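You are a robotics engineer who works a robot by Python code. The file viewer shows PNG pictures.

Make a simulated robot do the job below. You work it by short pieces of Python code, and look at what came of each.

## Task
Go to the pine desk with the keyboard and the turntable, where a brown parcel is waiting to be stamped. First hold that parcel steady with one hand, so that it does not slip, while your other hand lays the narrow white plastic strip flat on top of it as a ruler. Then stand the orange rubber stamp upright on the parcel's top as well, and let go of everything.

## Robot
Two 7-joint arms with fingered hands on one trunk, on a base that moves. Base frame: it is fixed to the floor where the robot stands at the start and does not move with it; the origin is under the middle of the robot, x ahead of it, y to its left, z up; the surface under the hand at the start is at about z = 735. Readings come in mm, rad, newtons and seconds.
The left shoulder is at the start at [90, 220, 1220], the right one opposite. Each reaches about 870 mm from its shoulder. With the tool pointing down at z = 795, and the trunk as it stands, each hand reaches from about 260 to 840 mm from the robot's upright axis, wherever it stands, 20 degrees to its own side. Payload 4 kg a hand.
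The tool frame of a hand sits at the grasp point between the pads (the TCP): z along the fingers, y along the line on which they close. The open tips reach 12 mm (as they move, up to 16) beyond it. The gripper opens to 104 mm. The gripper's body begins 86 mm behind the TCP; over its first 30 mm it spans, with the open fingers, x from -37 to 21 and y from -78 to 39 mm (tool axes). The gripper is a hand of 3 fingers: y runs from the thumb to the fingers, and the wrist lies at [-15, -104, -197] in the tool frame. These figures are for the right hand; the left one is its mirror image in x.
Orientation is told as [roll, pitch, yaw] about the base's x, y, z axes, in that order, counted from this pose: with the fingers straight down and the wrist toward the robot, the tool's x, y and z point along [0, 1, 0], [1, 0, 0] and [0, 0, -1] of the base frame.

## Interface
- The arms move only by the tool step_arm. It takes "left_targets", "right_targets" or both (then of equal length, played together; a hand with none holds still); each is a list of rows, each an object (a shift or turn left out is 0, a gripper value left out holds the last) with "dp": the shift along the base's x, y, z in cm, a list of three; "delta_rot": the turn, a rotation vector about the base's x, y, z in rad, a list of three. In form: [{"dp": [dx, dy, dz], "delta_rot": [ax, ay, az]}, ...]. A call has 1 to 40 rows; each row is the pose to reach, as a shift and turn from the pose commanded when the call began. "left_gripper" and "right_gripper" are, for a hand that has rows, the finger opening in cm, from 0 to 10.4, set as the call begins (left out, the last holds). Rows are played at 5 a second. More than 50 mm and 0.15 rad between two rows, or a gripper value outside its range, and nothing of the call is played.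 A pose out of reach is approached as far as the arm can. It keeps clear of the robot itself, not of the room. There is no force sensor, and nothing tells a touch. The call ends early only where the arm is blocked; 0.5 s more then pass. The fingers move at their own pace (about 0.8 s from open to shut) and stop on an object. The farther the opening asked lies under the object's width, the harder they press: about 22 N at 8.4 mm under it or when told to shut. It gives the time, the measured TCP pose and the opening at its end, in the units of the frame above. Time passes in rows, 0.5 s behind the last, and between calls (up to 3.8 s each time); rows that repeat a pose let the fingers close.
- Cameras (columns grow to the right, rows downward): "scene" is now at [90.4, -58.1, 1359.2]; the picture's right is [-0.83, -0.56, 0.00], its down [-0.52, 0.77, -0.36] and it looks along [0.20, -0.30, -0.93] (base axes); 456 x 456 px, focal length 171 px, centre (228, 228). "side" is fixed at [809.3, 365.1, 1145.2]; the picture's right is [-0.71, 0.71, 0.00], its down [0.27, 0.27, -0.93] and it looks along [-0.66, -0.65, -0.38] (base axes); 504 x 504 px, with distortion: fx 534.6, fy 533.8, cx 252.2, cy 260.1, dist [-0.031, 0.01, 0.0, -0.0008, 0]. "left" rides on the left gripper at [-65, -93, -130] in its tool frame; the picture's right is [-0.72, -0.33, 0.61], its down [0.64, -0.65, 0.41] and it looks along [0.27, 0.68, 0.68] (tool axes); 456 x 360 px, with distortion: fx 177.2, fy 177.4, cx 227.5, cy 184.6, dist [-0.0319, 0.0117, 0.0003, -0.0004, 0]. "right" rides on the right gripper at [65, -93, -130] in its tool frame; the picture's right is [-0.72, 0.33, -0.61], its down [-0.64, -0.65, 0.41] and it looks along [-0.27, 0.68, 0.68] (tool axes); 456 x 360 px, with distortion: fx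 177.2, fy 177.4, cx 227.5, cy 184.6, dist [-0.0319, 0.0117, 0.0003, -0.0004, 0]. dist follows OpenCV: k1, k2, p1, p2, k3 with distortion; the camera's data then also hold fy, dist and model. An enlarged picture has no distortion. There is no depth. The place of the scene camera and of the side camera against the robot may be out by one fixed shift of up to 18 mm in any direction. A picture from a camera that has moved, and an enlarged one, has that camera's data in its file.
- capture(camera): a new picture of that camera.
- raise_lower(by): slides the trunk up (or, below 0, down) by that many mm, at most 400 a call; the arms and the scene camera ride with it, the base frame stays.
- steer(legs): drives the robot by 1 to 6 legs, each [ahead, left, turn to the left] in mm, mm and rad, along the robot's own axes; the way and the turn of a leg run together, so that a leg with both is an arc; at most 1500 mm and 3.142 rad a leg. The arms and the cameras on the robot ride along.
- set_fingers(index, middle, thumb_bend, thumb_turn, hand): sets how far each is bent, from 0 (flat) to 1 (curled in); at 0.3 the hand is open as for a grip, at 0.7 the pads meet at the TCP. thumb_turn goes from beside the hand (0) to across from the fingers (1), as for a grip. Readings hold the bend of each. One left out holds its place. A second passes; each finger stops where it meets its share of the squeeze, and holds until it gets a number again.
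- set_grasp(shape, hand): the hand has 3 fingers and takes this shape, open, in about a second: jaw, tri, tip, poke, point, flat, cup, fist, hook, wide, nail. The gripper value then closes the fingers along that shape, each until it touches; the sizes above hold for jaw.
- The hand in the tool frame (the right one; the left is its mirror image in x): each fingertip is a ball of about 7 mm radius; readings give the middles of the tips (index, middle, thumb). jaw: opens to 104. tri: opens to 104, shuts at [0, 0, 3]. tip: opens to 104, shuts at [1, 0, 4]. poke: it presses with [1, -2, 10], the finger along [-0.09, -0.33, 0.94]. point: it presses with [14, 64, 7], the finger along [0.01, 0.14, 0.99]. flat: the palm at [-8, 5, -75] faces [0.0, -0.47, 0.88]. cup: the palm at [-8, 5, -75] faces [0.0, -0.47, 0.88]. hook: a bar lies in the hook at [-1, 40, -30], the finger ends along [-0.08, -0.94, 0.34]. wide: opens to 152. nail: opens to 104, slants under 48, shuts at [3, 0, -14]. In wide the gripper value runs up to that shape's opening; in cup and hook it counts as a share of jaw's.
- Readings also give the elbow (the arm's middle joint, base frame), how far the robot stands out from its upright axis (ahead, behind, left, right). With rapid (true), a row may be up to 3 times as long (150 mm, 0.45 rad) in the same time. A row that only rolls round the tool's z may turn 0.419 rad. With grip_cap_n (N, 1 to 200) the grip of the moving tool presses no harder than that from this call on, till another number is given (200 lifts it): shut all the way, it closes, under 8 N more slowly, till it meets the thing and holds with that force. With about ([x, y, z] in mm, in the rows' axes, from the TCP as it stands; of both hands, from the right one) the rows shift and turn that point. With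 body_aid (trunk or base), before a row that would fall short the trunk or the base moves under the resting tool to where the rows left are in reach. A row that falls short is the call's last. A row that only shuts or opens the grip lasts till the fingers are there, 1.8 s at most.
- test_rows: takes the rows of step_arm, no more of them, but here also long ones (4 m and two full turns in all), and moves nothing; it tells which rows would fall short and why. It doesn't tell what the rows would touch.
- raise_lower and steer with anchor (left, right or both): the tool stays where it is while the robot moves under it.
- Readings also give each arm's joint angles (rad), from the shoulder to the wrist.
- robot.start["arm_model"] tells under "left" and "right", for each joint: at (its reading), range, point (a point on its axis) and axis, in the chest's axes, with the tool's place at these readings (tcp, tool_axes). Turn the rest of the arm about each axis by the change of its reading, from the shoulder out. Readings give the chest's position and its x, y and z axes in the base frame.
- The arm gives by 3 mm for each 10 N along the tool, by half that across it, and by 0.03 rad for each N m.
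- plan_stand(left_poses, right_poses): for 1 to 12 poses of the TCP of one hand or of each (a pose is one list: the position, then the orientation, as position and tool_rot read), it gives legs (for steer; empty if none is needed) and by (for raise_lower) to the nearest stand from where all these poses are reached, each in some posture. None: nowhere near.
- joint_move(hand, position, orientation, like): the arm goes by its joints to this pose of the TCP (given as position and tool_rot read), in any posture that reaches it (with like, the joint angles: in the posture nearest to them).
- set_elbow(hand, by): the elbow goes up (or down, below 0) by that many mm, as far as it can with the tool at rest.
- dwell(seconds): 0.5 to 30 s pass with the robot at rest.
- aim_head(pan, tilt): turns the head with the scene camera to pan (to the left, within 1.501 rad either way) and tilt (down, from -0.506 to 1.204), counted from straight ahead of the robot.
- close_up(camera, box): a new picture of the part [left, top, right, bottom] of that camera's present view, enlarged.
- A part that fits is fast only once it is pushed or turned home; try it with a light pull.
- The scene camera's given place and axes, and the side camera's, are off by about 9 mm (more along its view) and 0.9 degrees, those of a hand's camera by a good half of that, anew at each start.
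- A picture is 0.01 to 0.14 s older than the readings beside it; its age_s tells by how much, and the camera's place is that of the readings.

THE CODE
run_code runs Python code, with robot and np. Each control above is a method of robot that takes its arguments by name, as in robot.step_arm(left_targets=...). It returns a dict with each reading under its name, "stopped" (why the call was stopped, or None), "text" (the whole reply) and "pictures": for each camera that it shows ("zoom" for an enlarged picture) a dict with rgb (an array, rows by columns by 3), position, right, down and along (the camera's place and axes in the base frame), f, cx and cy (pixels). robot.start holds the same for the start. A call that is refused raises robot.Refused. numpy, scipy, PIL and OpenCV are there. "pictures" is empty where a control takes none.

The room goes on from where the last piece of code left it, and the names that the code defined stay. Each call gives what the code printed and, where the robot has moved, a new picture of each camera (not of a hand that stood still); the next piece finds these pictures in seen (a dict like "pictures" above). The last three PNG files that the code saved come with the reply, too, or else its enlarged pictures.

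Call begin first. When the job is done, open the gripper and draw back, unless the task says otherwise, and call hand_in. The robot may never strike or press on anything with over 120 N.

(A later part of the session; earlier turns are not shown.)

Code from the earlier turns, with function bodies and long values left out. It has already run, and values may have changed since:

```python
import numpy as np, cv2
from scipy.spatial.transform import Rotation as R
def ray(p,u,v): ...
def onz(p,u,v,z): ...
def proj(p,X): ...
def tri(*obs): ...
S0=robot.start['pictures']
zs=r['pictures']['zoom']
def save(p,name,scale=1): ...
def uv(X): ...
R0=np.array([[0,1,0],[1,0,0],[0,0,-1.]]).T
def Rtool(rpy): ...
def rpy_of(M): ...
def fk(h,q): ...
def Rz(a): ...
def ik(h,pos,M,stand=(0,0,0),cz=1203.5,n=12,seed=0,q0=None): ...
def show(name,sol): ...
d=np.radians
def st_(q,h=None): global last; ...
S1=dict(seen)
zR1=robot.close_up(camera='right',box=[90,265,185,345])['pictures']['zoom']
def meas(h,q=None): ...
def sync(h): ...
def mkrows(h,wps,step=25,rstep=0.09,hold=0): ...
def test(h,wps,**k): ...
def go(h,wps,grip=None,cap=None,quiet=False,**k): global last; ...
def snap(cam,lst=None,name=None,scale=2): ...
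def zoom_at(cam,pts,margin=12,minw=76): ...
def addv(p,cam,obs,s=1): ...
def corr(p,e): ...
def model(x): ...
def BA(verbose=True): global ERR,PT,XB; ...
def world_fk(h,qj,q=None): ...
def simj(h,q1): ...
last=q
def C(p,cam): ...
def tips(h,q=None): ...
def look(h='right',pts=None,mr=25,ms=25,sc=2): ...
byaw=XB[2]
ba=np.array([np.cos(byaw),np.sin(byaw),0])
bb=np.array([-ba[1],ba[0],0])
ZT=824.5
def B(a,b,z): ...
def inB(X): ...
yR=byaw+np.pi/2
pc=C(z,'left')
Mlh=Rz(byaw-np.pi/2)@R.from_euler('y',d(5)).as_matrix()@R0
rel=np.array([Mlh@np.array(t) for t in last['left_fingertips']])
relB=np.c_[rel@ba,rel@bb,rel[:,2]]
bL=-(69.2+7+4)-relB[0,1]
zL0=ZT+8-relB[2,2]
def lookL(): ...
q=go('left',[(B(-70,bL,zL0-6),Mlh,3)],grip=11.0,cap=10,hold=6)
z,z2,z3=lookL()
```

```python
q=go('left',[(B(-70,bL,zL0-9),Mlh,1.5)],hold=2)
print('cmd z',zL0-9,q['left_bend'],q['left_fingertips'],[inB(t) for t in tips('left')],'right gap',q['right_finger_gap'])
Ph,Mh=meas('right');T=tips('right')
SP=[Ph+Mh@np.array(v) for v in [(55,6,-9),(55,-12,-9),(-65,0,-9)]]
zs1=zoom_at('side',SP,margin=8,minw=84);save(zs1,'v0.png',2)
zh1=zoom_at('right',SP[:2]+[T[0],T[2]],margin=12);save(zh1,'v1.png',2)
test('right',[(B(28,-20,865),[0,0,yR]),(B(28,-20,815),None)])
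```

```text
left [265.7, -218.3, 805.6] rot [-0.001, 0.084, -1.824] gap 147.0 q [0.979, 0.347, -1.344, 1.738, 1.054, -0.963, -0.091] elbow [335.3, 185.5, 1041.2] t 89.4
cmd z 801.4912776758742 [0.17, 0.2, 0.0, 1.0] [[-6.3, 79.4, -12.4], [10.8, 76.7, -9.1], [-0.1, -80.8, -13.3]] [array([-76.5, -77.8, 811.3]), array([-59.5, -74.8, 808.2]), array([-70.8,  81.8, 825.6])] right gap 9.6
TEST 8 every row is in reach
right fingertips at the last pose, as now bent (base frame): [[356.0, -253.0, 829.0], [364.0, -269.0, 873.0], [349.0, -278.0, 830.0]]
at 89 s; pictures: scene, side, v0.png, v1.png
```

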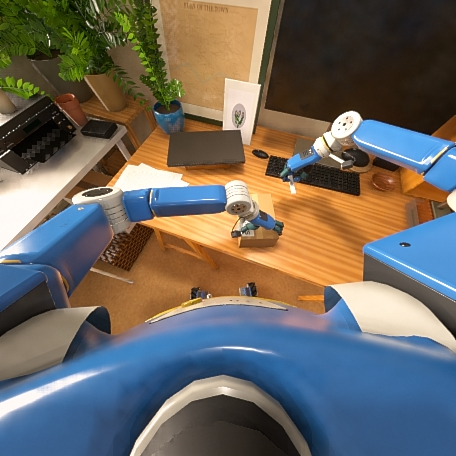

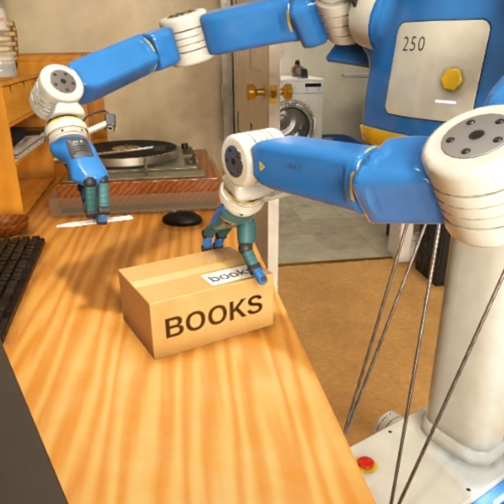

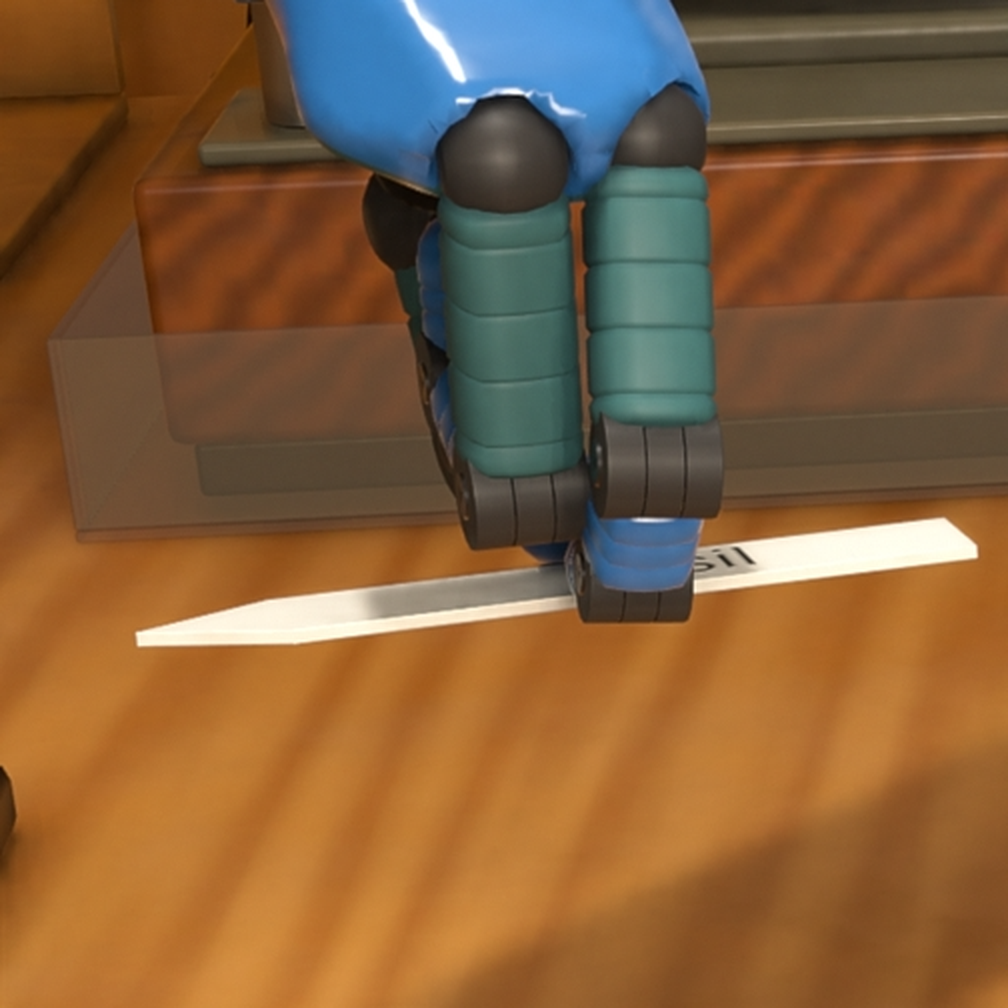

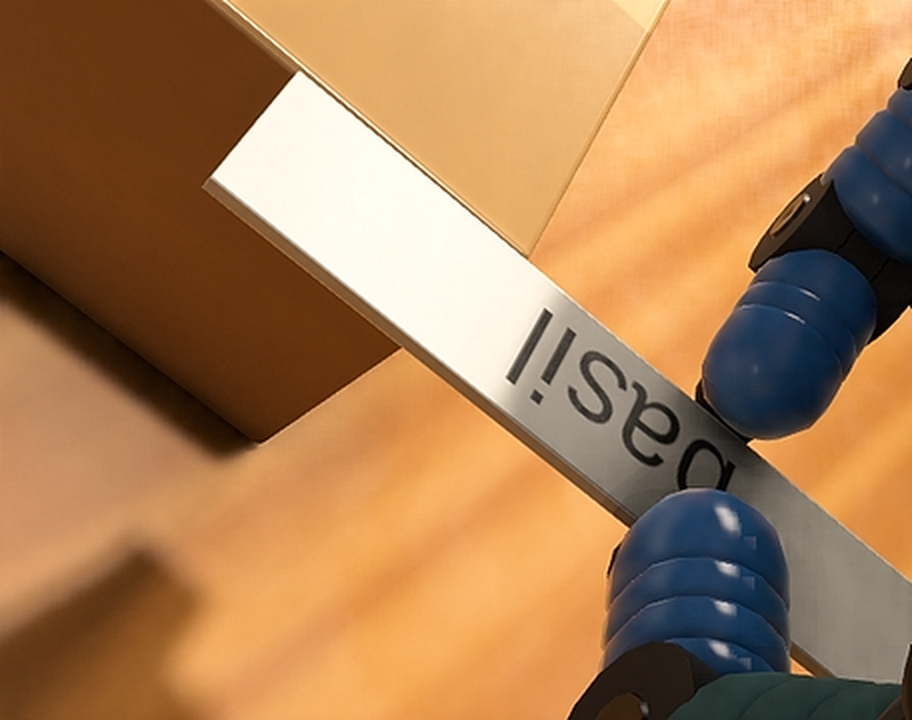

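```python
ps=C(zs1,'side');pc=C(zh1,'right')
e1=tri((pc,298/2,70/2),(ps,977/2,545/2));e2=tri((pc,209/2,178/2),(ps,946/2,519/2))
t1=Mh.T@(e1[0]-Ph);t2=Mh.T@(e2[0]-Ph);print(t1,t2,e1[1],e2[1])
o,dv=ray(ps,137/2,632/2);em=(e1[0]+e2[0])/2
ss=np.linspace(500,1200,7001);P_=o+ss[:,None]*dv;k=np.argmin(np.abs((P_-Ph)@Mh[:,1]-1.0));print('tip tool',Mh.T@(P_[k]-Ph),np.linalg.norm(P_[k]-em))
aS,bS=23,28
q=go('right',[(B(45,-40,875),[0,0,yR],12),(B(aS,bS,865),None,12)],hold=1)
q=go('right',[(B(aS,bS,830),None,7)],hold=1)
print(q['right_fingertips'],'left',q['left_position'],q['left_finger_gap'])
def lookR():
    Ph,Mh=meas('right');T=tips('right')
    SP=[Ph+Mh@np.array(v) for v in [(55,6,-9),(55,-12,-9),(-65,0,-9)]]
    a_=zoom_at('side',SP,margin=14,minw=84);save(a_,'v0.png',2)
    b_=zoom_at('right',SP[:2]+[T[0],T[2]],margin=20);save(b_,'v1.png',2)
    return a_,b_
zs1,zh1=lookR()
```

```text
[59.9  6.8 -6.4] [60.2 -9.2 -6.2] [0.3, 0.3] [0.5, 0.5]
tip tool [-59.7   1.  -11.8] 119.956776504375
right [362.8, -217.2, 865.0] rot [-0.001, -0.002, 1.311] gap 9.6 q [0.955, 1.148, -1.248, 1.929, 1.747, -0.777, -0.752] elbow [114.5, -518.7, 1155.1] t 93.4
right [363.1, -216.1, 831.8] rot [-0.001, -0.002, 1.311] gap 9.6 q [0.906, 1.1, -1.267, 1.869, 1.714, -0.744, -0.791] elbow [112.3, -513.7, 1136.7] t 95.6
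[[3.6, 11.1, -13.5], [-8.9, -2.9, -57.3], [3.1, -14.9, -14.1]] left [265.7, -218.4, 805.6] 144.1
at 96 s; pictures: scene, right, left, side, v0.png, v1.png
```

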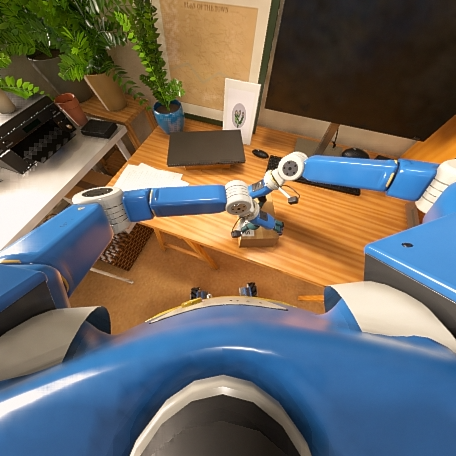

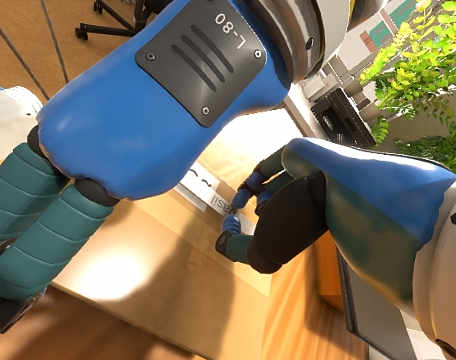

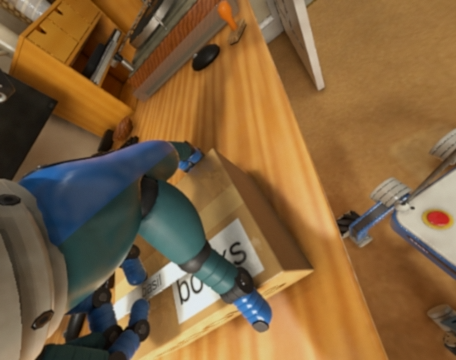

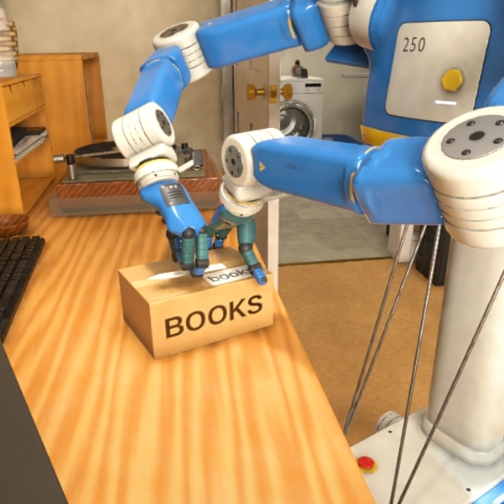

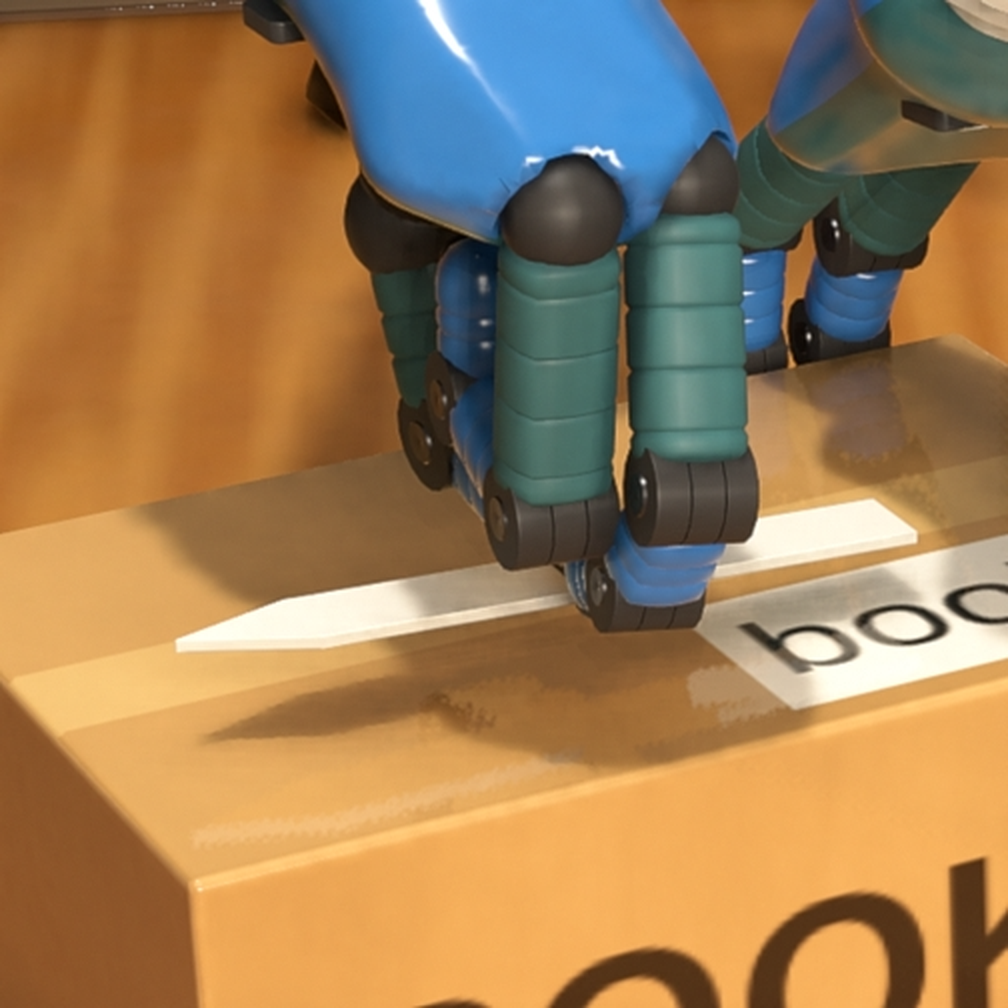

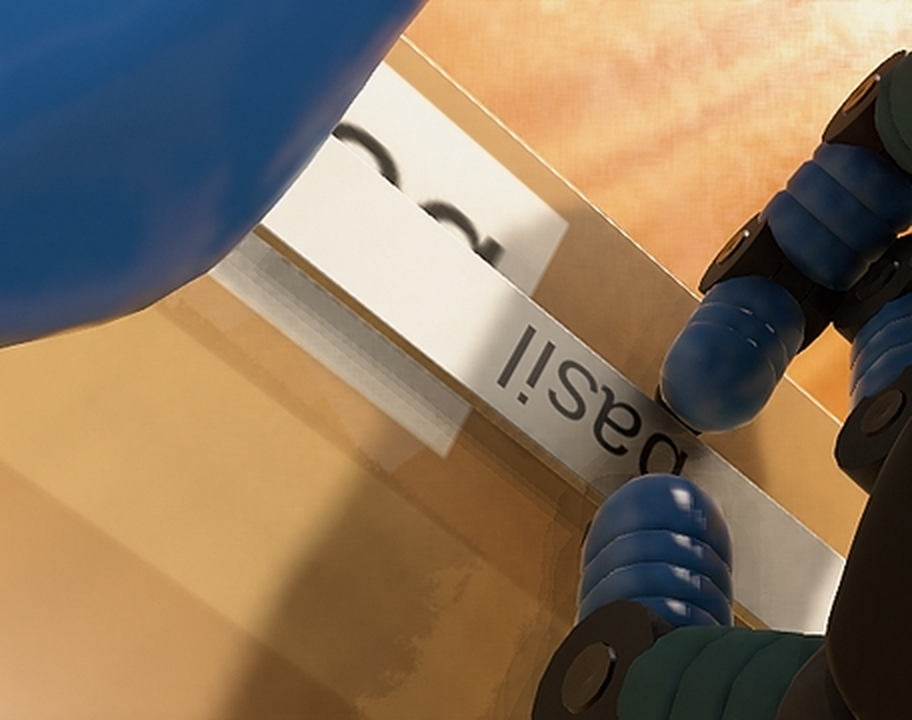

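```python
print(last['left_bend'],last['left_fingertips'],[inB(t) for t in tips('left')])
ps=C(zs1,'side');print('box A now',inB(onz(ps,196/2,884/2,ZT)),'L3',inB(onz(ps,797/2,708/2,ZT)),inB(PT['L3']))
for zc in (822,819,817.3,816):
    q=go('right',[(B(aS,bS,zc),None,3)],hold=1,quiet=True)
    print(zc,q['right_position'],q['right_finger_gap'],q['right_fingertips'],'L',q['left_position'],q['left_finger_gap'])
zs1,zh1=lookR()
```

```text
[0.16, 0.2, 0.0, 1.0] [[-5.7, 79.4, -12.4], [10.9, 76.2, -7.5], [-0.1, -80.8, -13.3]] [array([-75.8, -77.9, 811.5]), array([-59.2, -74.2, 806.8]), array([-70.8,  81.7, 825.5])]
box A now [ 98.6  69.8 824.5] L3 [ -1.1  60.9 824.5] [  0.4  62.5 825.1]
822 [362.9, -215.5, 823.8] 9.6 [[3.6, 11.1, -13.5], [-8.9, -2.9, -57.3], [3.1, -14.9, -14.1]] L [265.5, -218.3, 805.5] 144.8
819 [362.5, -216.1, 821.1] 9.6 [[3.6, 11.1, -13.5], [-8.9, -2.9, -57.3], [3.1, -14.9, -14.1]] L [265.4, -218.3, 805.4] 144.1
817.3 [364.0, -215.3, 818.3] 9.6 [[3.6, 11.1, -13.5], [-8.9, -2.9, -57.3], [3.1, -14.9, -14.1]] L [265.4, -218.2, 805.4] 144.1
816 [364.1, -215.7, 818.2] 9.6 [[3.6, 11.1, -13.5], [-8.9, -2.9, -57.3], [3.1, -14.9, -14.1]] L [265.3, -218.1, 805.4] 144.1
at 98 s; pictures: scene, right, side, v0.png, v1.png
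```

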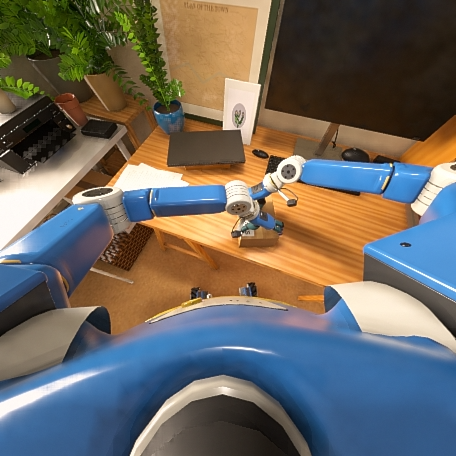

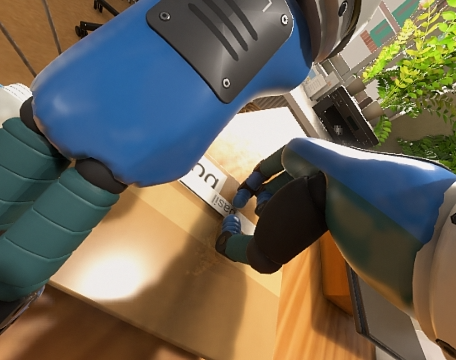

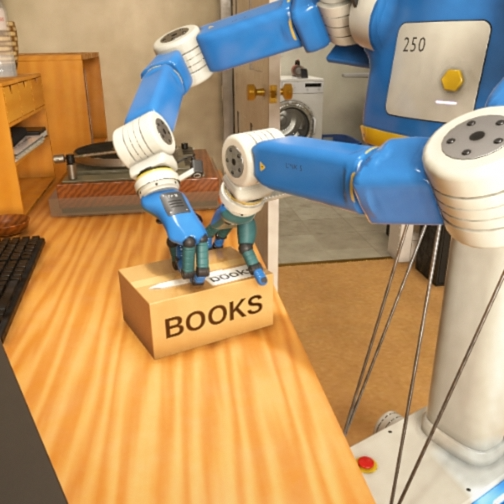

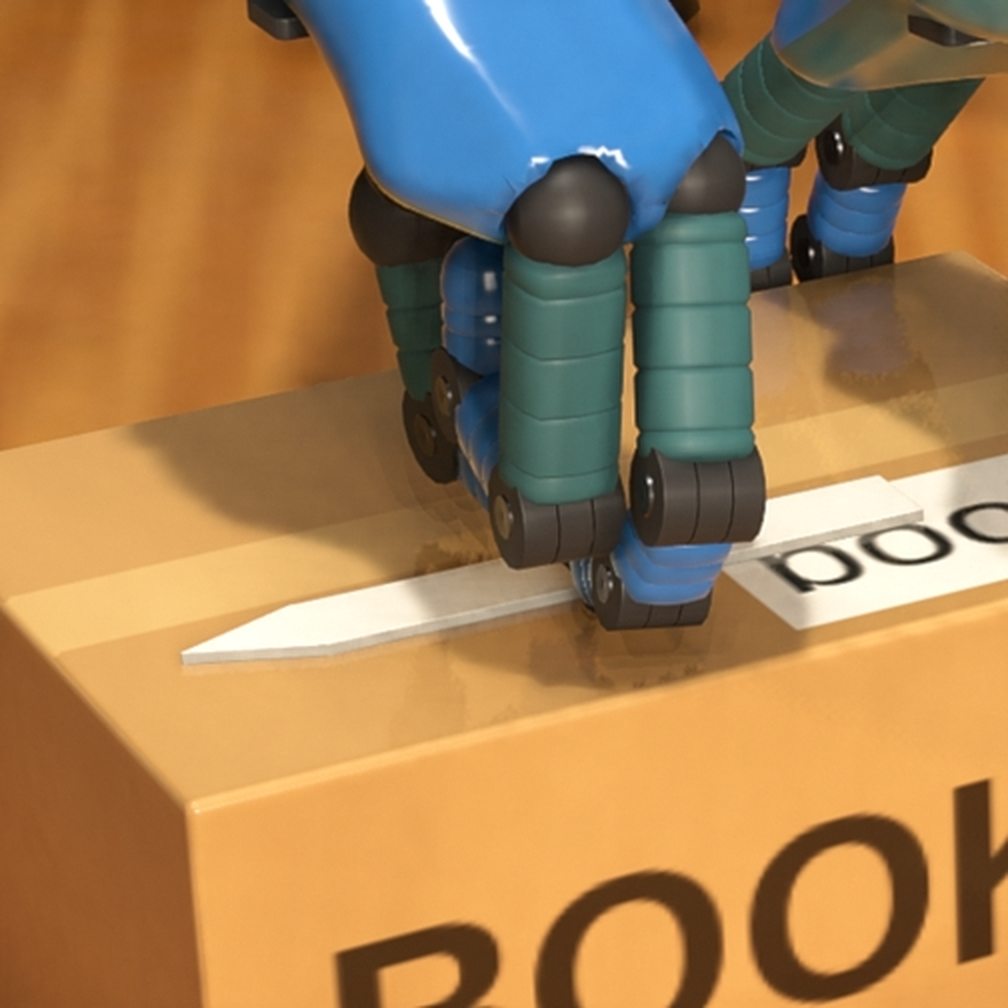

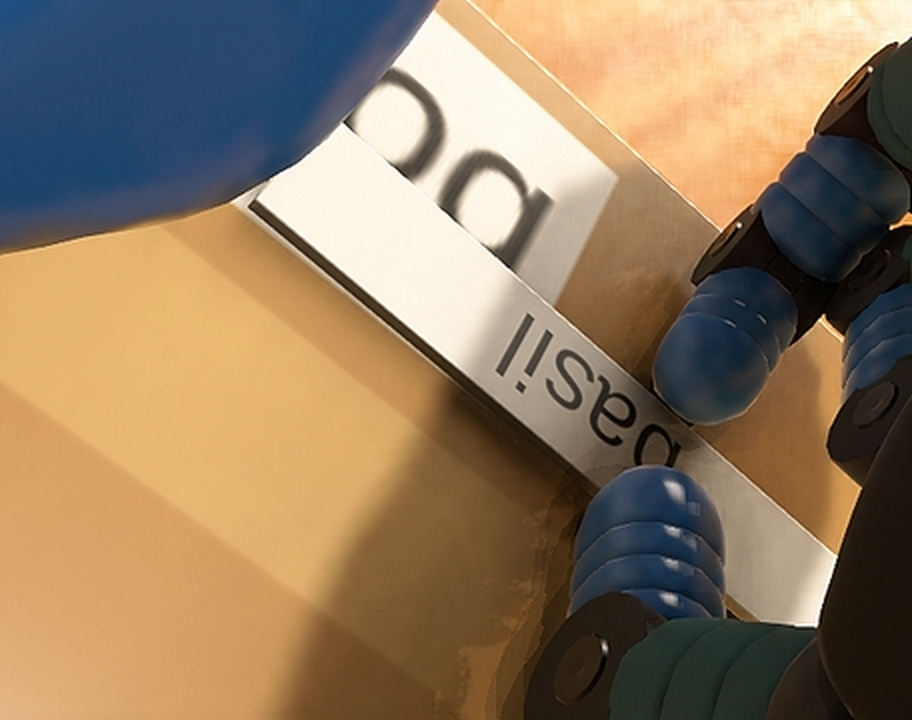

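```python
q=go('right',[(B(aS,bS,816.7),None,3)],grip=2.6,hold=6)
print(q['right_fingertips'])
q=go('right',[(B(aS,bS,832),None,4),(B(aS+5,bS-5,870),None,12)],hold=2)
print('L',q['left_position'],q['left_finger_gap'],q['left_fingertips'])
TOP=[B(98,69,ZT),B(98,-69,ZT),B(-98,69,ZT),B(-98,-69,ZT)]
zs2=zoom_at('side',TOP,margin=8);save(zs2,'v0.png',2)
```

```text
right [364.1, -217.2, 817.7] rot [-0.001, -0.002, 1.311] gap 25.7 q [0.887, 1.08, -1.272, 1.845, 1.705, -0.731, -0.812] elbow [116.7, -509.6, 1128.6] t 100.3
[[2.2, 19.6, -13.3], [-9.5, -3.5, -46.6], [2.2, -20.2, -15.7]]
right [366.5, -223.1, 871.2] rot [-0.001, -0.002, 1.311] gap 26.4 q [0.965, 1.159, -1.239, 1.92, 1.775, -0.791, -0.771] elbow [111.4, -519.4, 1156.8] t 102.4
L [265.7, -218.0, 805.2] 146.9 [[-5.7, 79.3, -12.5], [11.3, 77.7, -9.0], [-0.1, -81.0, -13.3]]
at 102 s; pictures: scene, right, side, v0.png
```

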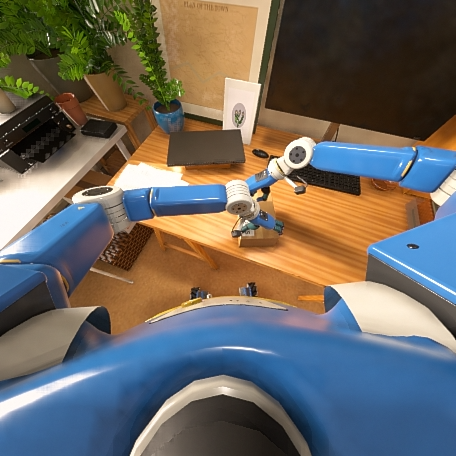

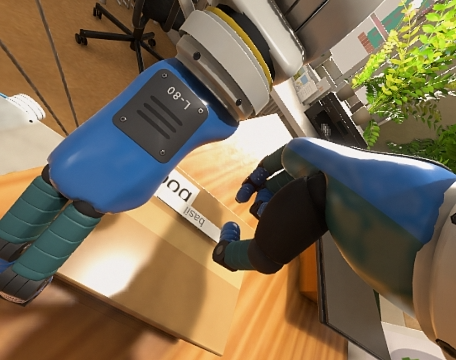

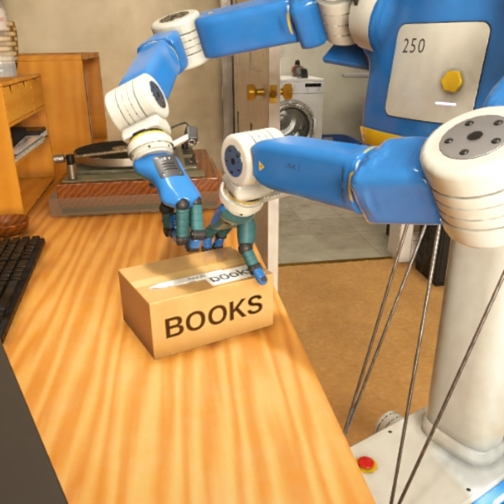

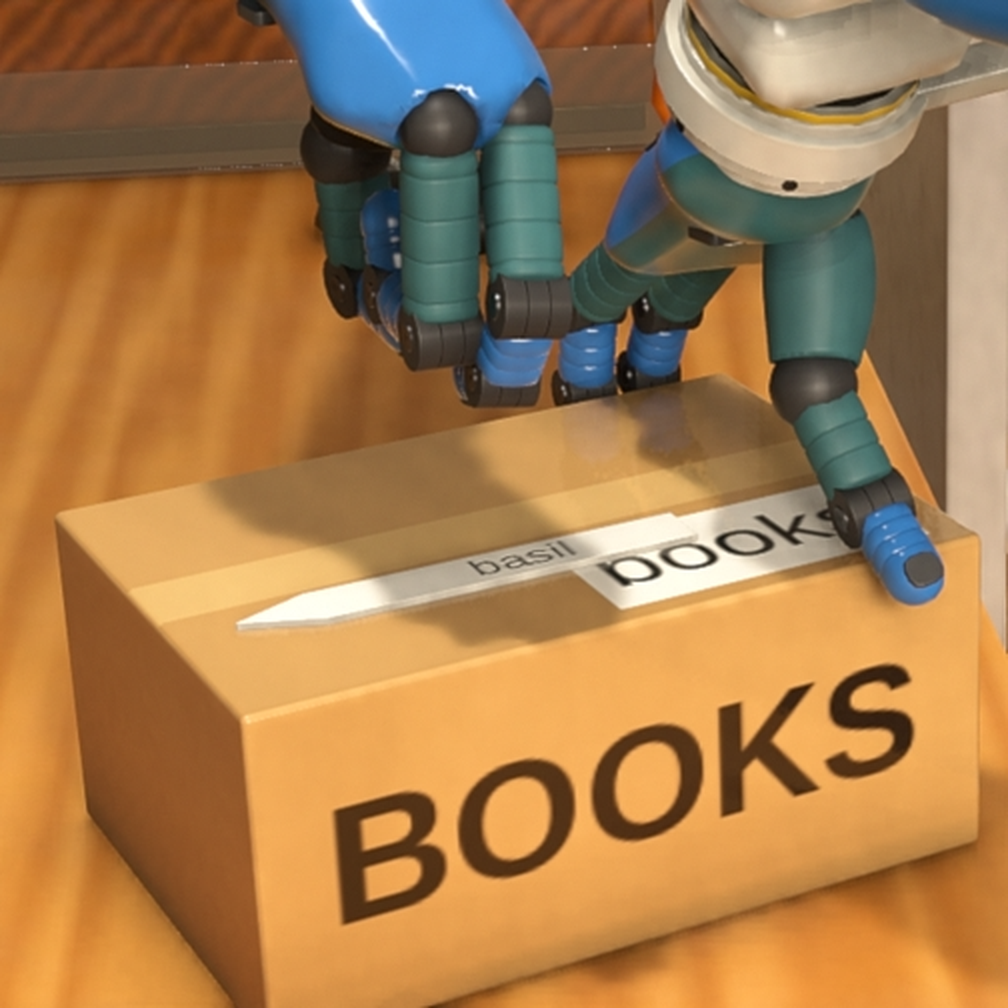

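```python
q=go('right',[(B(50,-40,900),None,20),(B(50,-150,910),None,25)])
q=robot.set_grasp(shape='jaw',hand='right');last=q
ST=np.array([-48,-588,735.5])
for yw in (20,45,0):
    test('right',[([170,-520,910],[0,0,d((75+yw)/2)]),([ST[0],ST[1],900],[0,0,d(yw)]),([ST[0],ST[1],790],None)])
print(last['left_position'],last['chest position'])
```

```text
right [345.2, -394.5, 910.9] rot [-0.004, -0.004, 1.309] gap 26.4 q [0.787, 1.45, -1.028, 1.742, 2.166, -1.03, -1.309] elbow [26.4, -551.0, 1200.6] t 104.7
TEST 24 every row is in reach
right fingertips at the last pose, as now bent (base frame): [[5.0, -562.0, 788.0], [10.0, -578.0, 787.0], [-102.0, -606.0, 789.0]]
TEST 24 every row is in reach
right fingertips at the last pose, as now bent (base frame): [[-10.0, -542.0, 788.0], [2.0, -554.0, 787.0], [-89.0, -627.0, 789.0]]
TEST 24 every row is in reach
right fingertips at the last pose, as now bent (base frame): [[11.0, -581.0, 788.0], [11.0, -598.0, 787.0], [-105.0, -586.0, 789.0]]
[265.8, -218.0, 805.5] [-67.6, -2.5, 1205.2]
at 106 s; pictures: scene, right, side
```

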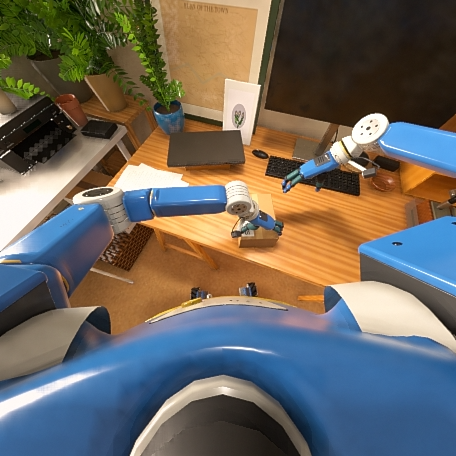

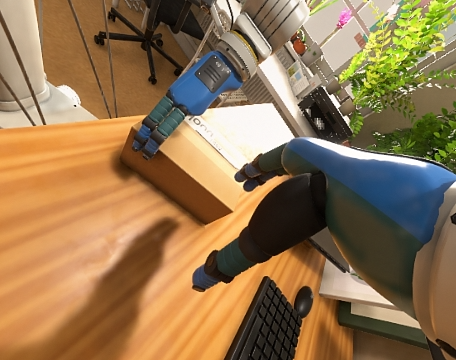

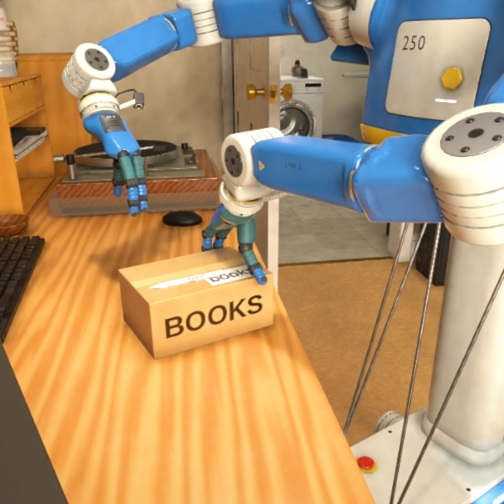

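```python
q=go('right',[([170,-520,910],[0,0,d(47)])],rstep=0.08)
print('L',q['left_position'],q['chest position'])
q=go('right',[([ST[0]+10,ST[1]+5,905],[0,0,d(20)])],rstep=0.08,hold=1)
print('L',q['left_position'],q['chest position'])
STP=[ST,ST+[0,0,80]]
zk1=zoom_at('right',STP,margin=22);save(zk1,'v0.png',2)
zk2=zoom_at('left',STP,margin=15);save(zk2,'v1.png',2)
```

```text
right [169.6, -519.1, 911.4] rot [-0.003, -0.003, 0.815] gap 101.3 q [0.489, 2.084, -1.267, 1.962, 2.883, -0.67, -1.854] elbow [-103.6, -521.8, 1336.9] t 108.0
L [265.8, -218.1, 805.5] [-68.3, -2.5, 1201.3]
right [-36.9, -582.5, 906.0] rot [-0.002, -0.004, 0.35] gap 101.3 q [1.206, 2.525, -2.265, 1.892, 2.878, -0.768, -2.005] elbow [-243.9, -436.2, 1338.2] t 110.5
L [265.6, -218.1, 805.1] [-69.4, -1.7, 1200.4]
at 111 s; pictures: scene, right, side, v0.png, v1.png
```

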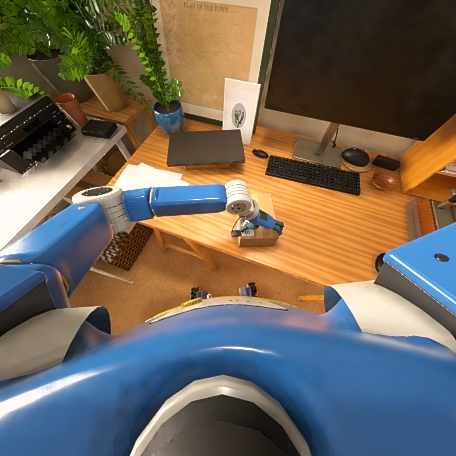

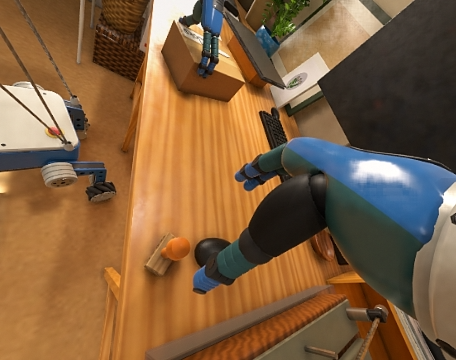

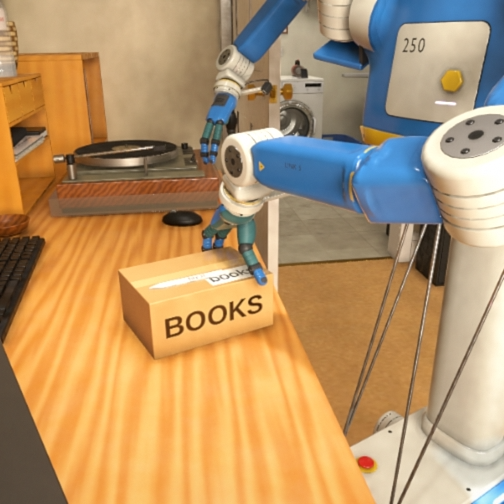

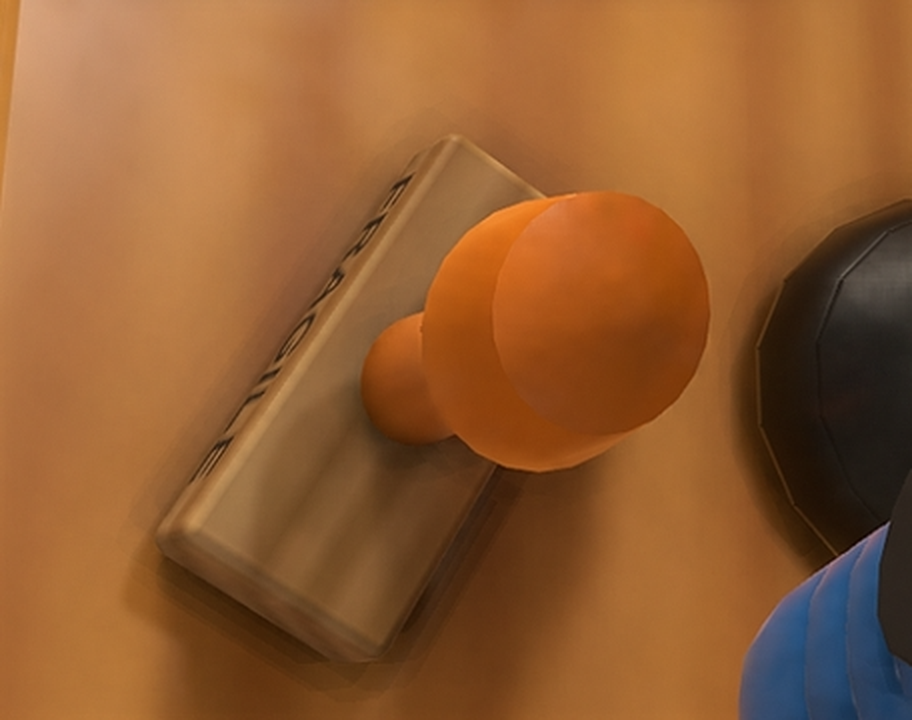

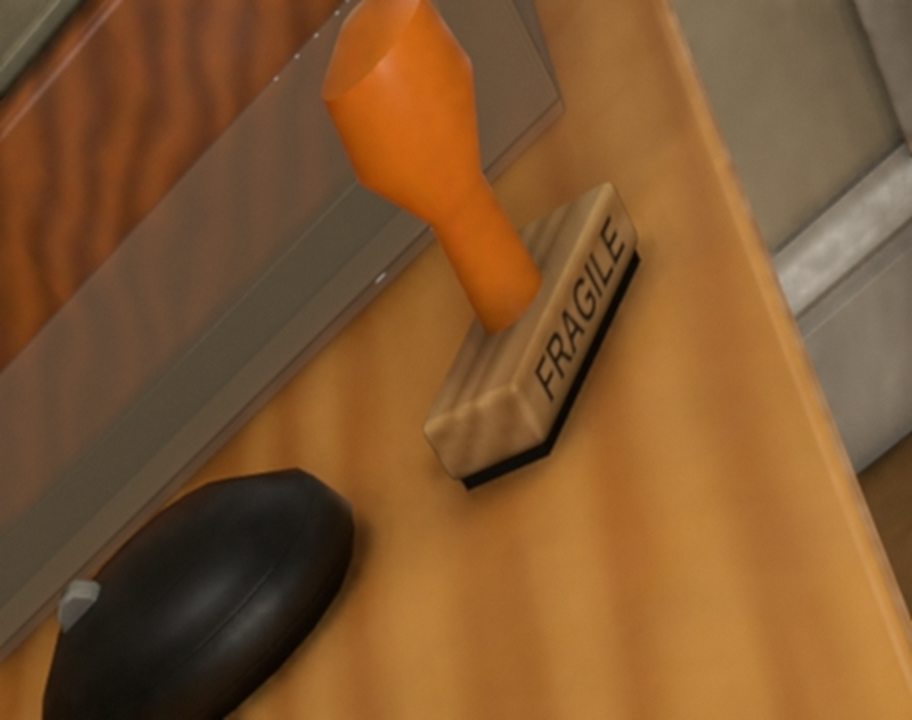

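```python
pr=C(zk1,'right');pl=C(zk2,'left');pz=C(zs,'side');pr1=C(zR1,'right')
print('top ring',tri((pr,602/2,314/2),(pl,372/2,45/2),(pz,272,123)))
print('neck foot',tri((pr,416/2,378/2),(pl,510/2,300/2),(pz,275,227)))
print('corner',tri((pr,455/2,133/2),(pl,516/2,385/2),(pz,273,251)),tri((pr,170/2,530/2),(pl,610/2,183/2),(pz,326,217)))
Kc=tri((pr,602/2,314/2),(pl,372/2,45/2),(pz,272,123))[0]
dist=(Kc-pz['position'])@pz['along']
print('diam top, wide, neck',[w*dist/pz['f'] for w in (52,59,30)])
for nm,v in dict(top=113,topring=123,wide=156,necktop=186,foot=227).items():
    o,dv=ray(pz,273,v);s=((Kc-o)[:2]@dv[:2])/(dv[:2]@dv[:2]);print(nm,(o+s*dv)[2])
test('right',[([Kc[0],Kc[1],860],None),([Kc[0],Kc[1],788],None),([Kc[0],Kc[1],870],None),([170,-520,930],[0,0,d(47)]),(B(35,-130,930),[0,0,yR]),(B(35,-25,930),None),(B(35,-25,875),None)],step=40,rstep=0.14)
```

```text
top ring (array([ -48.5, -590.2,  805.5]), [1.1, 0.6, 1.7])
neck foot (array([ -48.2, -589.6,  753.3]), [1.7, 0.4, 1.8])
corner (array([ -26.1, -567.1,  751.5]), [0.7, 1.2, 1.7]) (array([ -79.2, -585.1,  752. ]), [2.1, 0.2, 2.4])
diam top, wide, neck [np.float64(25.31831500008061), np.float64(28.726549711629925), np.float64(14.606720192354198)]
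top 811.160128844105
topring 806.1657176103687
wide 789.5820223138858
necktop 774.3684657952476
foot 753.3616842046308
TEST 24 right hand would fall short: row 3, 4, 5 (row 3: joint 3, 5 at its end (1 is at the shoulder); short by 22.0 mm and 0.0 rad; another posture of the arm reaches the last pose; with body_aid the robot looks for a place from which the rows are in reach)
right fingertips at the last pose, as now bent (base frame): [[371.0, -212.0, 873.0], [387.0, -216.0, 872.0], [346.0, -327.0, 874.0]]
at 111 s; pictures: scene, side
```

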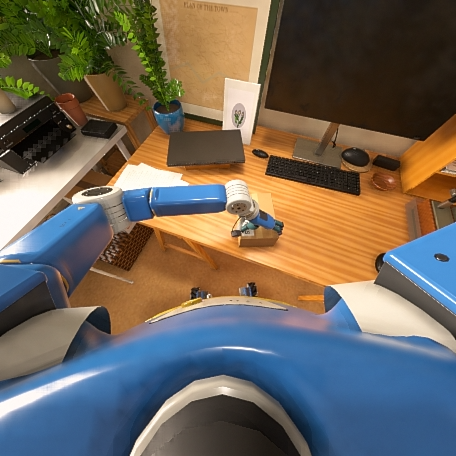

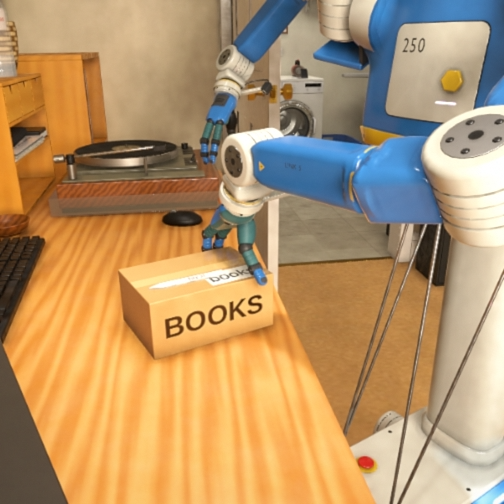

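```python
s_=(-68,-1.5,-0.2)
q=go('right',[([20,-570,960],[0,0,d(25)])])
P1=[40,-570,980];O1=[0,0,d(25)]
sol=ik('right',P1,Rtool(O1),s_,cz=1201,n=10,q0=[-0.15,1.95,-1.3,1.9,0.8,0.7,0.3])
for mg,qq,e in sol: print(round(mg,2),np.round(qq,2).tolist(),e)
def simj2(h,q1):
    q0=np.array(last[h+'_joint angles'])
    for s in np.linspace(0,1,11):
        p,M,pts=world_fk(h,q0+(np.array(q1)-q0)*s)
        ext=np.array([p+M@np.array(v) for v in [(0,70,10),(0,-68,10),(85,-110,-130)]])
        print('tcp uvz',uv(p),'minz %.0f'%ext[:,2].min(),'wrist',uv(pts[6]),'elbow',uv(pts[3]))
cand=[s for s in sol if s[1][5]>0 and abs(s[1][4])<1.6]
simj2('right',cand[0][1])
```

```text
right [19.4, -568.3, 960.1] rot [-0.001, 0.002, 0.43] gap 101.3 q [1.084, 2.536, -1.965, 2.007, 2.798, -0.801, -1.794] elbow [-231.2, -434.0, 1359.6] t 111.7
0.46 [2.29, 1.15, 2.1, 1.96, 1.14, 1.27, 0.22] [ 237.4 -423.7 1421.9]
0.37 [-0.78, 0.84, 1.05, 1.98, -1.36, 1.58, 2.18] [-119.8 -457.  1075. ]
0.1 [0.34, 2.47, -1.51, 2.01, 0.31, 0.81, 0.89] [  24.4 -447.5 1427.5]
0.07 [-0.03, 2.5, -1.32, 2.0, -2.54, -0.9, -2.48] [  78.6 -438.  1440.8]
tcp uvz [ 365.6 -432.4  962.4] minz 952 wrist [ 346.3 -502.5 1115.8] elbow [  84.2 -484.2 1359.9]
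tcp uvz [ 542.2 -348.  1087.3] minz 1072 wrist [ 463.9 -411.4 1223.9] elbow [ 129.  -493.1 1346.5]
tcp uvz [ 616.3 -219.5 1303.5] minz 1272 wrist [ 489.9 -307.3 1375.2] elbow [ 169.7 -492.2 1340.2]
tcp uvz [ 529.6 -115.8 1553.1] minz 1422 wrist [ 412.1 -235.8 1527.6] elbow [ 204.5 -485.  1339.5]
tcp uvz [ 298.3 -109.9 1740.2] minz 1558 wrist [ 258.7 -232.6 1629.8] elbow [ 233.7 -474.  1342.3]
tcp uvz [  20.6 -230.3 1779.6] minz 1623 wrist [  90.8 -305.4 1644.5] elbow [ 259.  -460.6 1347. ]
tcp uvz [-170.8 -433.6 1648.1] minz 1581 wrist [ -22.  -427.  1566.5] elbow [ 282.5 -444.1 1353.2]
tcp uvz [-184.6 -621.3 1403.9] minz 1342 wrist [ -33.9 -546.7 1427.1] elbow [ 305.2 -422.8 1362.1]
tcp uvz [ -27.  -694.9 1156.5] minz 1090 wrist [  57.  -612.6 1278.9] elbow [ 326.3 -394.8 1375.4]
tcp uvz [ 203.7 -615.1 1003.2] minz 959 wrist [ 210.  -594.6 1171.6] elbow [ 342.5 -359.  1394.7]
tcp uvz [ 382.6 -423.7  978.2] minz 968 wrist [ 364.3 -494.4 1131.4] elbow [ 349.6 -315.8 1420.3]
at 112 s; pictures: scene, right, side
```

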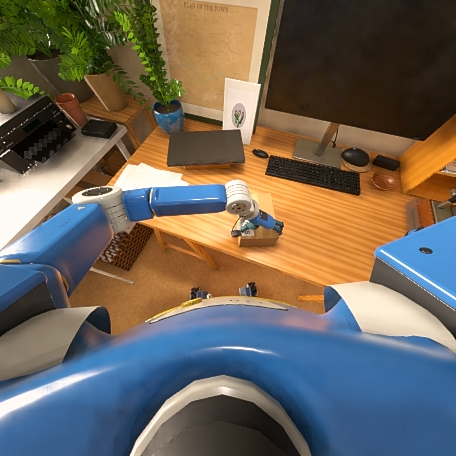

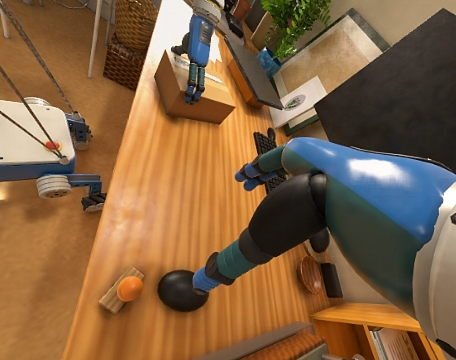

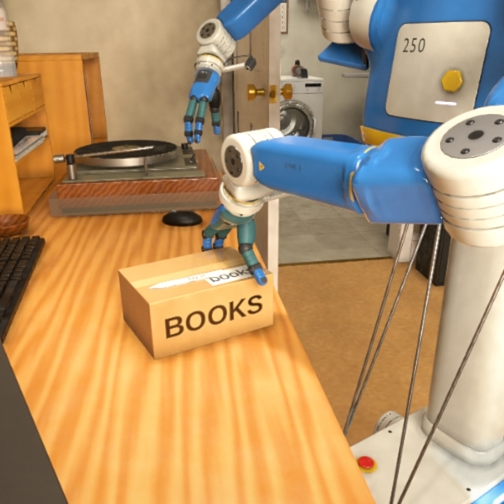

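```python
P1=[30,-570,950]
sol=ik('right',P1,Rtool(O1),s_,cz=1201,n=1,q0=[0.34,2.4,-1.51,2.01,0.31,0.81,0.89])
for mg,qq,e in sol: print(round(mg,2),np.round(qq,2).tolist(),e)
qF=sol[0][1]
simj2('right',qF)
print('turntable platter', uv(tri((C(S0['side'],'side'),130,152),(C(S1['right'],'right'),318,297))[0]))
```

```text
0.16 [0.21, 2.4, -1.49, 1.99, 0.45, 0.8, 0.73] [  45.5 -461.  1416.8]
tcp uvz [ 365.6 -432.4  962.4] minz 952 wrist [ 346.3 -502.5 1115.8] elbow [  84.2 -484.2 1359.9]
tcp uvz [ 365.4 -485.4  947.3] minz 922 wrist [ 347.7 -516.5 1113.3] elbow [  92.9 -479.  1371.3]
tcp uvz [ 374.9 -532.8  946. ] minz 912 wrist [ 351.4 -528.9 1114.1] elbow [ 102.5 -473.7 1381.5]
tcp uvz [ 393.5 -568.2  954.1] minz 919 wrist [ 357.2 -537.9 1117.2] elbow [ 112.8 -468.3 1390.4]
tcp uvz [ 418.2 -586.8  966.2] minz 934 wrist [ 364.2 -542.3 1120.8] elbow [ 123.7 -463.  1398. ]
tcp uvz [ 443.7 -586.6  976.7] minz 951 wrist [ 371.2 -541.6 1123.5] elbow [ 135.1 -457.7 1404.2]
tcp uvz [ 463.4 -568.3  981.7] minz 962 wrist [ 376.5 -536.3 1123.9] elbow [ 146.9 -452.7 1409.1]
tcp uvz [ 470.4 -536.2  978.9] minz 964 wrist [ 378.5 -527.7 1121.5] elbow [ 158.9 -447.9 1412.6]
tcp uvz [ 458.9 -496.9  969.5] minz 959 wrist [ 376.1 -517.7 1116.3] elbow [ 171.  -443.4 1414.8]
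tcp uvz [ 426.5 -458.8  957.3] minz 947 wrist [ 368.6 -508.  1109.1] elbow [ 183.  -439.2 1415.6]
tcp uvz [ 374.7 -429.8  948.1] minz 938 wrist [ 356.4 -500.5 1101.4] elbow [ 194.9 -435.5 1415.3]
turntable platter [ 588.6 -845.   858. ]
at 112 s; pictures: none, as the robot has not moved
```

```python
P1=[150,-540,975];O1=[0,0,d(35)]
t=test('right',[(P1,O1)])
if 'every row' in t['text']:
    q=go('right',[(P1,O1)])
    qc=np.array(q['right_joint angles']);g=qc.copy();g[4]-=np.pi;g[5]*=-1;g[6]+=np.pi
    sol=ik('right',P1,Rtool(O1),s_,cz=1201,n=1,q0=g)
    for mg,qq,e in sol: print(round(mg,2),np.round(qq,2).tolist(),e)
    qF=sol[0][1];simj2('right',qF)
```

```text
TEST 6 every row is in reach
right fingertips at the last pose, as now bent (base frame): [[196.0, -500.0, 973.0], [205.0, -514.0, 972.0], [102.0, -573.0, 974.0]]
right [150.5, -538.7, 976.0] rot [0.005, 0.002, 0.603] gap 101.3 q [1.182, 2.285, -1.768, 2.026, 2.592, -0.766, -1.445] elbow [-177.7, -490.8, 1336.4] t 113.4
0.29 [0.61, 2.28, -1.36, 2.01, -0.18, 0.7, 1.4] [  27.4 -487.9 1378.4]
tcp uvz [ 450.2 -329.3  978.8] minz 969 wrist [ 444.2 -401.9 1132.1] elbow [ 164.2 -496.6 1337.9]
tcp uvz [ 475.1 -372.9  965.7] minz 945 wrist [ 450.8 -414.  1128.6] elbow [ 165.7 -494.2 1343.1]
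tcp uvz [ 505.3 -406.9  967.1] minz 944 wrist [ 458.4 -423.8 1129.4] elbow [ 167.6 -491.7 1348. ]
tcp uvz [ 536.9 -426.1  979. ] minz 961 wrist [ 466.  -429.6 1133.2] elbow [ 169.8 -489.1 1352.8]
tcp uvz [ 564.7 -428.1  996.1] minz 985 wrist [ 472.2 -430.9 1138.4] elbow [ 172.2 -486.4 1357.4]
tcp uvz [ 583.2 -413.7 1012.2] minz 998 wrist [ 476.1 -427.8 1143.1] elbow [ 175.  -483.6 1361.7]
tcp uvz [ 587.5 -387.6 1021.8] minz 1002 wrist [ 476.6 -421.7 1145.8] elbow [ 178.  -480.8 1365.8]
tcp uvz [ 574.7 -357.7 1021.7] minz 998 wrist [ 473.4 -414.4 1145.5] elbow [ 181.2 -477.8 1369.6]
tcp uvz [ 545.1 -333.4 1011.4] minz 988 wrist [ 466.7 -408.1 1142.1] elbow [ 184.7 -474.9 1373.2]
tcp uvz [ 502.1 -323.4  994.2] minz 975 wrist [ 457.2 -404.9 1136.2] elbow [ 188.3 -471.9 1376.5]
tcp uvz [ 451.7 -333.3  975.8] minz 966 wrist [ 446.  -406.2 1129. ] elbow [ 192.2 -468.9 1379.5]
at 113 s; pictures: scene, right, side
```

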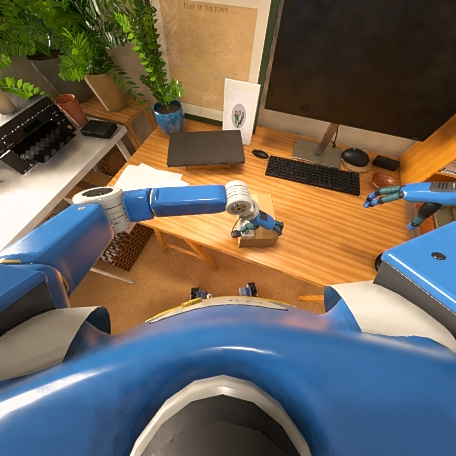

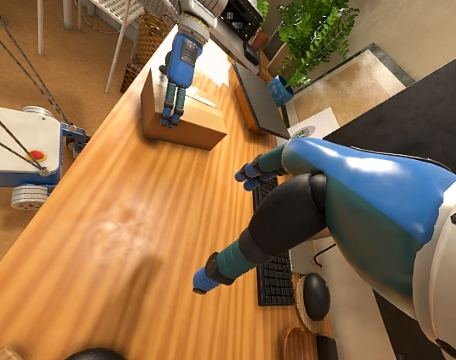

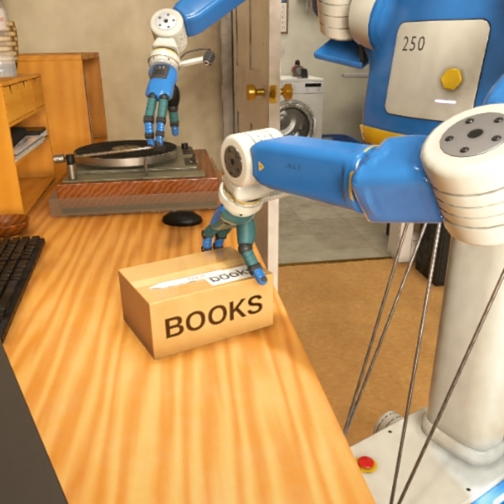

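```python
hu=uv(onz(C(S1['scene'],'scene'),345,160,735));print('shelf front corner',hu)
if hu[0]>740:
    q=robot.joint_move(hand='right',position=P1,orientation=O1,like=[float(x) for x in qF]);st_(q);sync('right')
    test('right',[([Kc[0],Kc[1],890],[0,0,d(20)]),([Kc[0],Kc[1],788],None),([Kc[0],Kc[1],870],None),([170,-520,930],[0,0,d(47)]),(B(35,-130,930),[0,0,yR]),(B(35,-25,930),None),(B(35,-25,875),None)],step=40,rstep=0.14)
```

```text
shelf front corner [ 843.8 -593.4  735. ]
left [264.7, -219.0, 803.8] rot [0.0, 0.086, -1.825] gap 144.6 q [0.981, 0.347, -1.344, 1.735, 1.059, -0.965, -0.093] elbow [331.8, 178.8, 1045.3]
right [150.3, -540.3, 974.3] rot [0.004, -0.002, 0.611] gap 101.3 q [0.597, 2.286, -1.346, 2.019, -0.168, 0.702, 1.398] elbow [-141.8, -486.4, 1382.8]
t 117.5 base [-67.7, -1.6, -0.203] chest [-68.0, -3.2, 1202.4]
TEST 29 every row is in reach
right fingertips at the last pose, as now bent (base frame): [[370.0, -213.0, 873.0], [386.0, -217.0, 872.0], [346.0, -328.0, 874.0]]
at 118 s; pictures: scene, side
```

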